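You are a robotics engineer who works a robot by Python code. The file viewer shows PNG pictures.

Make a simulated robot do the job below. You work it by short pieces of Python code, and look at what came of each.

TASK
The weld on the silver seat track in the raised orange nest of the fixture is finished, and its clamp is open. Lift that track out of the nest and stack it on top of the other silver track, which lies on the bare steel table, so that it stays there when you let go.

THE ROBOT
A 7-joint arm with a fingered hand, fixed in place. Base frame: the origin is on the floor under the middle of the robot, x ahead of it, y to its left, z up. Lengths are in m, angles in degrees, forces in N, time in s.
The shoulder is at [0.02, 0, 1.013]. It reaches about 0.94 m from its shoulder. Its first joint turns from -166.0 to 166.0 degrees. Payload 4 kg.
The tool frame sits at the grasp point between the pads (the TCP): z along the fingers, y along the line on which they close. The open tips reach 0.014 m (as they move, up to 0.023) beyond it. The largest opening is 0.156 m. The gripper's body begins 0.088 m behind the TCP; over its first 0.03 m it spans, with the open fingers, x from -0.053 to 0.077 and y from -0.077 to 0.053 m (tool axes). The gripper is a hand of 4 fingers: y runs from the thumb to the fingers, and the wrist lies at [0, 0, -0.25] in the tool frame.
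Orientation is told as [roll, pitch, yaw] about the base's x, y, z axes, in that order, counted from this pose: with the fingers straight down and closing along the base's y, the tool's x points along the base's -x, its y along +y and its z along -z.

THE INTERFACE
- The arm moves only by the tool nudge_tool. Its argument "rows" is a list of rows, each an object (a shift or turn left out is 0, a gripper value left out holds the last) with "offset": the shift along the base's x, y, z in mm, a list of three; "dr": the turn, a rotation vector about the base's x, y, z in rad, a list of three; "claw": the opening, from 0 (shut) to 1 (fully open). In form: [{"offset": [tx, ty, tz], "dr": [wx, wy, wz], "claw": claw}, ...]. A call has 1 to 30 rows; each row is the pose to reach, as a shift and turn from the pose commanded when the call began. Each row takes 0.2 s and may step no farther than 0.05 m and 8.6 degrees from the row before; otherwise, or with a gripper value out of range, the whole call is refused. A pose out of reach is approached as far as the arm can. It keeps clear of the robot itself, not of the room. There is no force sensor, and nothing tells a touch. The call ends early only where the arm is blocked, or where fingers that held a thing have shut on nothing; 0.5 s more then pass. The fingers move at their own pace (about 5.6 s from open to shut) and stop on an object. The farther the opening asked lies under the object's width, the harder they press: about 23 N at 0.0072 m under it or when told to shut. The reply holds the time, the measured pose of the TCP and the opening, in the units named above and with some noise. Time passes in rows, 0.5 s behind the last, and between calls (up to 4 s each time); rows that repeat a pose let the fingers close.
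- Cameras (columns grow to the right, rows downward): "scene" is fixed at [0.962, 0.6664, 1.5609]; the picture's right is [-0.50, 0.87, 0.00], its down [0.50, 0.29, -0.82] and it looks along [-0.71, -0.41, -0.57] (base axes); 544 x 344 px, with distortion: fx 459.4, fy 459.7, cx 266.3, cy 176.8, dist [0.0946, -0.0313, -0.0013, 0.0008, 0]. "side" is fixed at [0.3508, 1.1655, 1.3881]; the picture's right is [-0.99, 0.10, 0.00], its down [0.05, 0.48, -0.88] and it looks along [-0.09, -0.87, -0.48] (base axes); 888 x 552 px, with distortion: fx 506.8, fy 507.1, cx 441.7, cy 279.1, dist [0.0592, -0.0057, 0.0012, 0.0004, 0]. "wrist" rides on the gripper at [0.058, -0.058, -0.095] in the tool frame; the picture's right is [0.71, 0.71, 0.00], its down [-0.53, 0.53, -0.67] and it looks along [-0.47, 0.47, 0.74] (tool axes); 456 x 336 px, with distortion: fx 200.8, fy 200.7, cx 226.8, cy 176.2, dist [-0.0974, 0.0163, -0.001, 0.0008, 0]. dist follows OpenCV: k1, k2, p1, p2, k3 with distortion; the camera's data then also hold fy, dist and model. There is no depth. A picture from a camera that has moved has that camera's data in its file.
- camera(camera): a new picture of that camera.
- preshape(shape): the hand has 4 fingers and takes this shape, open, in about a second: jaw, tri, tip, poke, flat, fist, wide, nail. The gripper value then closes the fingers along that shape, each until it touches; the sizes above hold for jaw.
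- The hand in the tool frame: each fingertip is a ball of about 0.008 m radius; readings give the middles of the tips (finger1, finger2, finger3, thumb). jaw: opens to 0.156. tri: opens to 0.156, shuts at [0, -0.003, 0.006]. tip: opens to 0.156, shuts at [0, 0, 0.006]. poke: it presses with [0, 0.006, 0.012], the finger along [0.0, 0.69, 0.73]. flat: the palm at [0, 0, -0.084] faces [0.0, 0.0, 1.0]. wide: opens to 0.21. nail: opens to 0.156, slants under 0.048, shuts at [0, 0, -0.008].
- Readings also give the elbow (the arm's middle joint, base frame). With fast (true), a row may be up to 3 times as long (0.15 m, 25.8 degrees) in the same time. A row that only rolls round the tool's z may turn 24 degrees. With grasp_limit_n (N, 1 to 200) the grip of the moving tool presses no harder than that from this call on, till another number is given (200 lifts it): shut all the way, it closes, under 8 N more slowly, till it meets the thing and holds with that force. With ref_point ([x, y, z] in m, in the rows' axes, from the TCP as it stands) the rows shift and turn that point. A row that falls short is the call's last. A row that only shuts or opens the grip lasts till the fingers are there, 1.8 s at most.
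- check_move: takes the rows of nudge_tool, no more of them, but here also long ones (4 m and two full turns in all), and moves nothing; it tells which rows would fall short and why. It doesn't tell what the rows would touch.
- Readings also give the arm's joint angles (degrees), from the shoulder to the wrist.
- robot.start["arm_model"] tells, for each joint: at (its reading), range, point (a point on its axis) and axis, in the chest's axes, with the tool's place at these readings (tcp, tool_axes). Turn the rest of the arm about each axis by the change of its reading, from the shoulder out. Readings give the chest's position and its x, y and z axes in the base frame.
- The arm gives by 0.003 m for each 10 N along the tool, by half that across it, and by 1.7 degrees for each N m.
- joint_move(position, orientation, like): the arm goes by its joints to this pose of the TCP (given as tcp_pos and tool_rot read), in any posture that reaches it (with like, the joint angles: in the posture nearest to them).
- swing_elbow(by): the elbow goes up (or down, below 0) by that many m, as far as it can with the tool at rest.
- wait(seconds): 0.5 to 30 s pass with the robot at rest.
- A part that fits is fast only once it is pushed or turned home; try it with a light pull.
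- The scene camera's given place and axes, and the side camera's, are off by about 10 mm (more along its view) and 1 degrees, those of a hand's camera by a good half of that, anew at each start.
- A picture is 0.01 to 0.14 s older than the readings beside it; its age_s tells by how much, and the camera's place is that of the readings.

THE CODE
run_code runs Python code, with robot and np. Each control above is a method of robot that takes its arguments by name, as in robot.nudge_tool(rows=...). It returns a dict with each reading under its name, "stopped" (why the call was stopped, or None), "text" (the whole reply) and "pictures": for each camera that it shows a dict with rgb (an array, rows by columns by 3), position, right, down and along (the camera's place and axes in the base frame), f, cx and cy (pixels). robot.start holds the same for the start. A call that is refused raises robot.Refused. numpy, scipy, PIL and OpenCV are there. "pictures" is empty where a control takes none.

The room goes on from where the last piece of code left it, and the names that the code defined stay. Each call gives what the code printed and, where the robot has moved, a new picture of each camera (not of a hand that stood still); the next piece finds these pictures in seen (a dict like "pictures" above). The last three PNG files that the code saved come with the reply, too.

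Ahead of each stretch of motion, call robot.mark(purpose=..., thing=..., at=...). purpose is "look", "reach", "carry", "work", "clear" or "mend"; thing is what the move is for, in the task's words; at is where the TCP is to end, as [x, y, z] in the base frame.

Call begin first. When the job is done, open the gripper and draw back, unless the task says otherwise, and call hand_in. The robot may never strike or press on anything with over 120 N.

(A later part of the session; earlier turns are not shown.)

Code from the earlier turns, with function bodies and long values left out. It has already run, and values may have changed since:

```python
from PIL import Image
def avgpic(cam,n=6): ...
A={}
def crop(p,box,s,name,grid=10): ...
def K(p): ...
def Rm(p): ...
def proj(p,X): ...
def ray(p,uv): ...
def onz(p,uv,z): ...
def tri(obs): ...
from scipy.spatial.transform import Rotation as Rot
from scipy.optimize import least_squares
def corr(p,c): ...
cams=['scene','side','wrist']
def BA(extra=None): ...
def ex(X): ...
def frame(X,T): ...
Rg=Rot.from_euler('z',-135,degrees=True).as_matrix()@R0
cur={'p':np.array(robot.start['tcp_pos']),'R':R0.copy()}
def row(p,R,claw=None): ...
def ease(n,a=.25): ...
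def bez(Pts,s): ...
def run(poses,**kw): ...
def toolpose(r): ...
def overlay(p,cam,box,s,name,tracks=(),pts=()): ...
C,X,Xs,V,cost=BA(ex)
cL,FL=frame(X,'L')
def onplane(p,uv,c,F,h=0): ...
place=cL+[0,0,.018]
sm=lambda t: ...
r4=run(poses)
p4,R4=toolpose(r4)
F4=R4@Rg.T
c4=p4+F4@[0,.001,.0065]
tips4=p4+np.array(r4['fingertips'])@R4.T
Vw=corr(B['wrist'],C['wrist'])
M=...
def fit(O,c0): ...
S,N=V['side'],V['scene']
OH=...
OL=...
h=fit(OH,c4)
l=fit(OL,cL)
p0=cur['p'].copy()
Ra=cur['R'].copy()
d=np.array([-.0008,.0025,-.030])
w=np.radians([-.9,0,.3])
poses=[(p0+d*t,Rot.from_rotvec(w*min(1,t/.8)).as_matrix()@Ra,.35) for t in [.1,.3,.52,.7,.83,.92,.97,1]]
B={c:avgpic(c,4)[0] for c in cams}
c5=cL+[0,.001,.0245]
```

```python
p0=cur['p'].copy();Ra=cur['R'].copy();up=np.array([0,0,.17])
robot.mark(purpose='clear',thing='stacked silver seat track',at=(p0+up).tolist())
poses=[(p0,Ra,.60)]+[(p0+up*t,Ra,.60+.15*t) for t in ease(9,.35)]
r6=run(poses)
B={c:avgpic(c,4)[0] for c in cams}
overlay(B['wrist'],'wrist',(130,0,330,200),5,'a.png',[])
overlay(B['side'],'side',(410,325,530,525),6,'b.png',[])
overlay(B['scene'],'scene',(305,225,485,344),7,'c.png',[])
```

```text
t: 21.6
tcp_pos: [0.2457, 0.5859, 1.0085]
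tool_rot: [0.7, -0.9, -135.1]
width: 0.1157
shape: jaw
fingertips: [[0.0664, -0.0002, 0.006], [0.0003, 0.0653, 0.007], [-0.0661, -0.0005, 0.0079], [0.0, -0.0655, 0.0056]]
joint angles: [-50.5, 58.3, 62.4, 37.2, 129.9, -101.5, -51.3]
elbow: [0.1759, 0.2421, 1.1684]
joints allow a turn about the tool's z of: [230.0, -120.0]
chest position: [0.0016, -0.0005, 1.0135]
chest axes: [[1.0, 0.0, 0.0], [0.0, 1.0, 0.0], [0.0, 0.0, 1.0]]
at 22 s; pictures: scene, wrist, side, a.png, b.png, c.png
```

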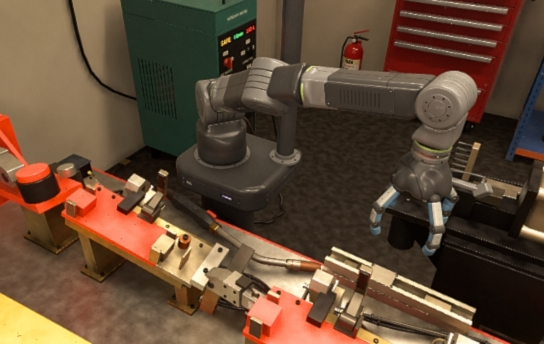

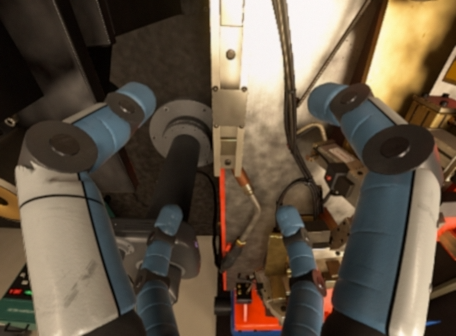

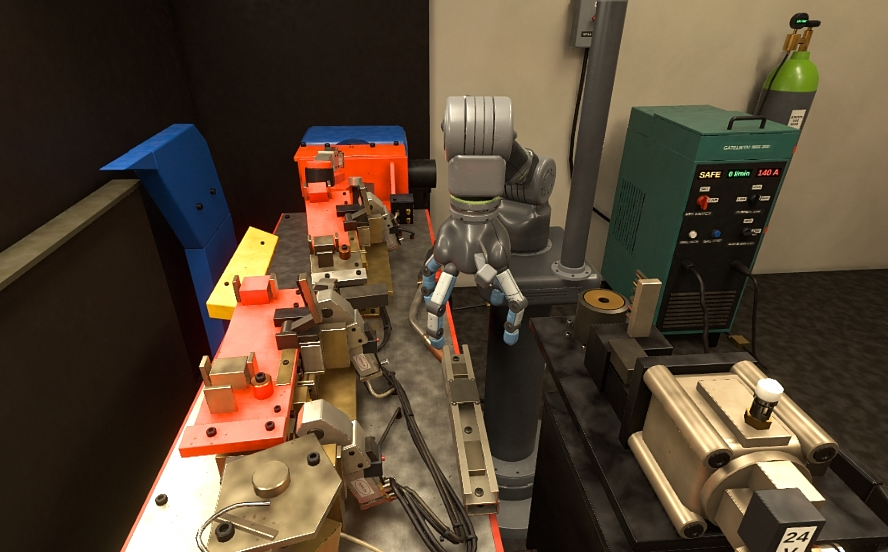

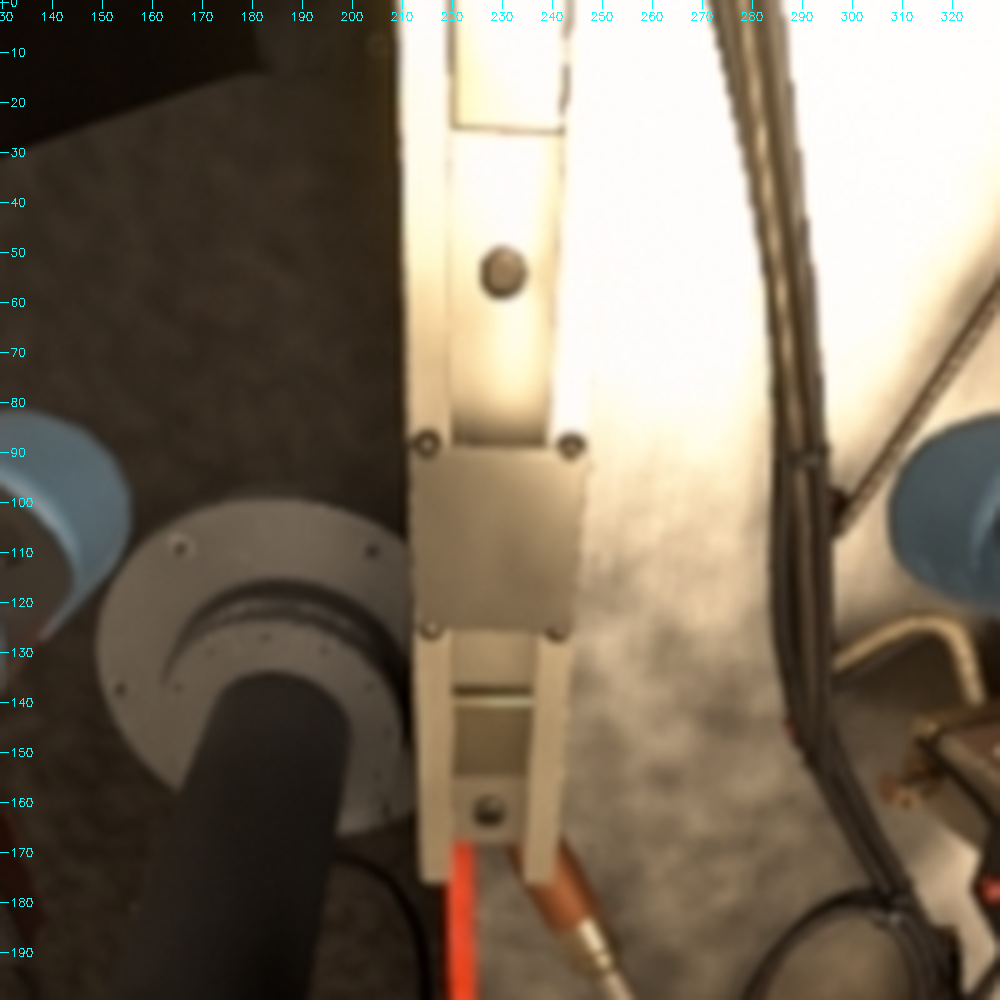

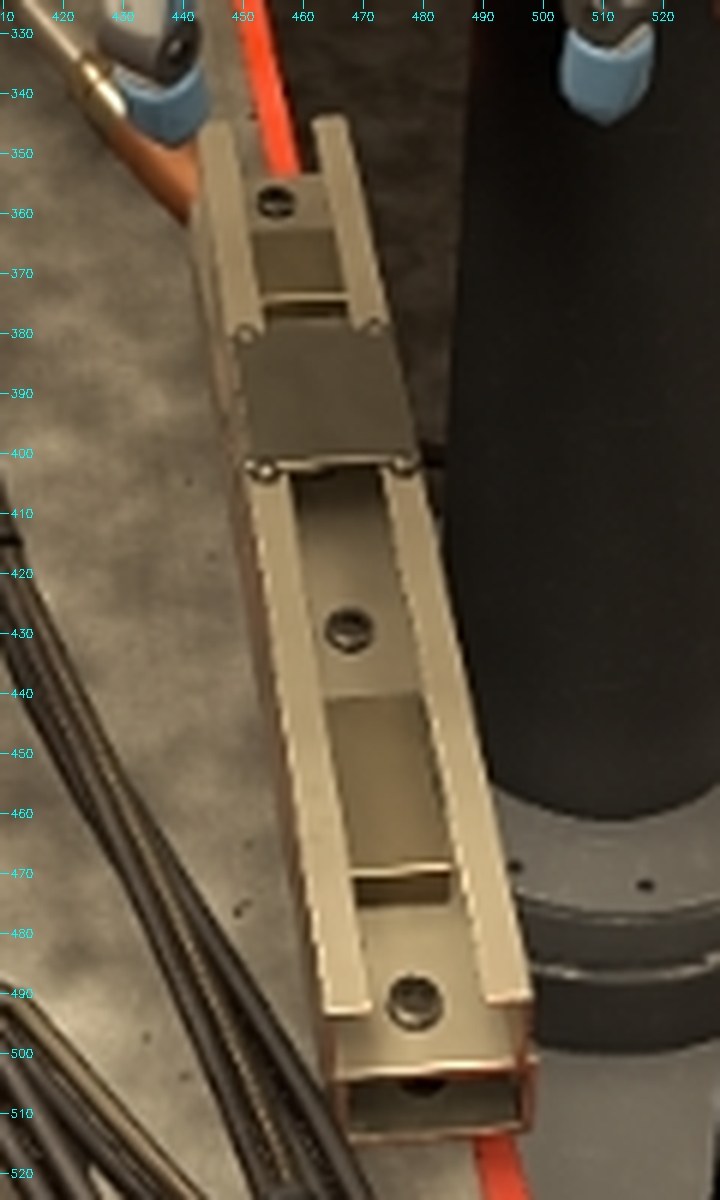

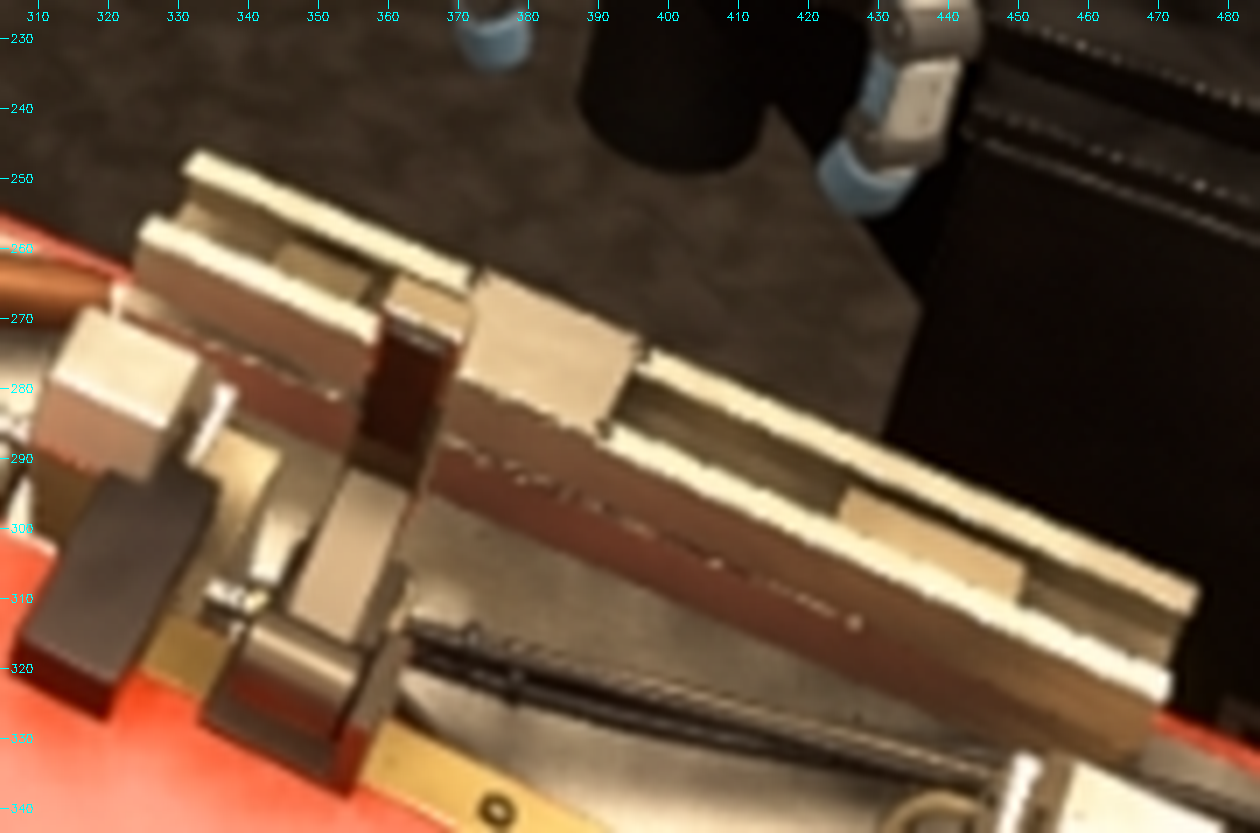

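```python
OF=[(S,'np',(463.6,493)),(S,'nm',(498.3,490.7)),(S,'fp',(442.5,345)),(S,'fm',(467,343.7)),(S,'wnp',(453.5,402.7)),(S,'wnm',(476.7,401.5)),(S,'r2',(467.7,429.5)),(S,'r3',(478.6,491.5)),(N,'np',(470.8,324.3)),(N,'nm',(475.7,308.3)),(N,'fp',(324.3,257.7)),(N,'fm',(332.7,246))]
f=fit(OF,c5);print(f,f[0]-l[0])
for c,n in(('side','a.png'),('scene','b.png')):
    Image.fromarray(np.clip(3*np.abs(A[c]['rgb'].astype(int)-B[c]['rgb']),0,255).astype(np.uint8)).save(n)
```

```text
(array([0.2453, 0.588 , 0.8472]), array([-1.6601, -0.0603, -1.0686]), np.float64(0.14839717166593683)) [0.0005 0.003  0.027 ]
at 22 s; pictures: a.png, b.png
```

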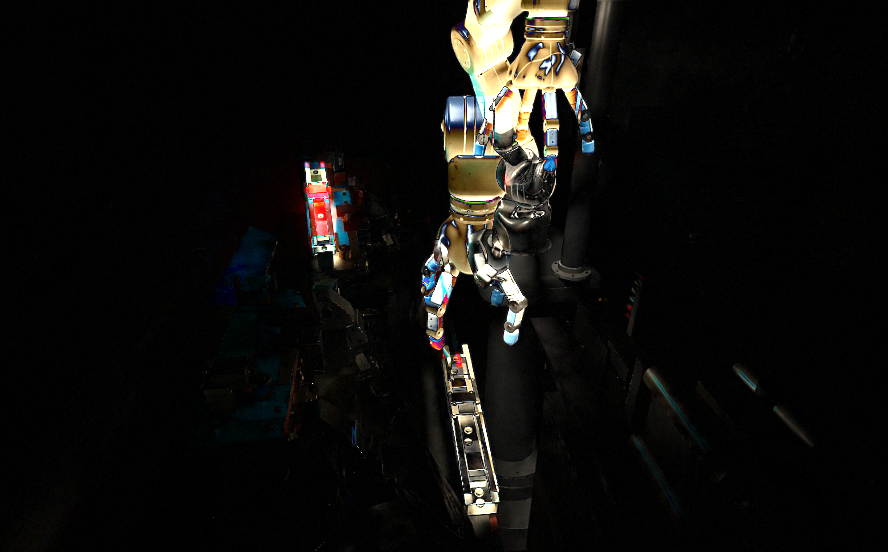

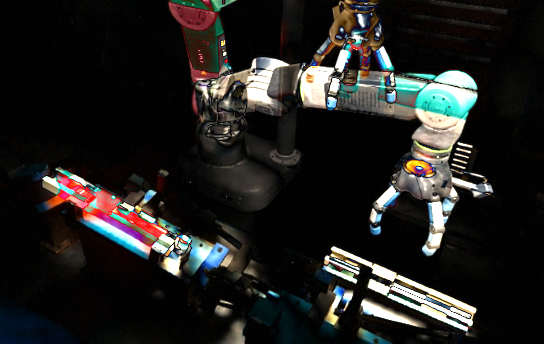

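Request:
hand_in()

```text
Handed in.
```

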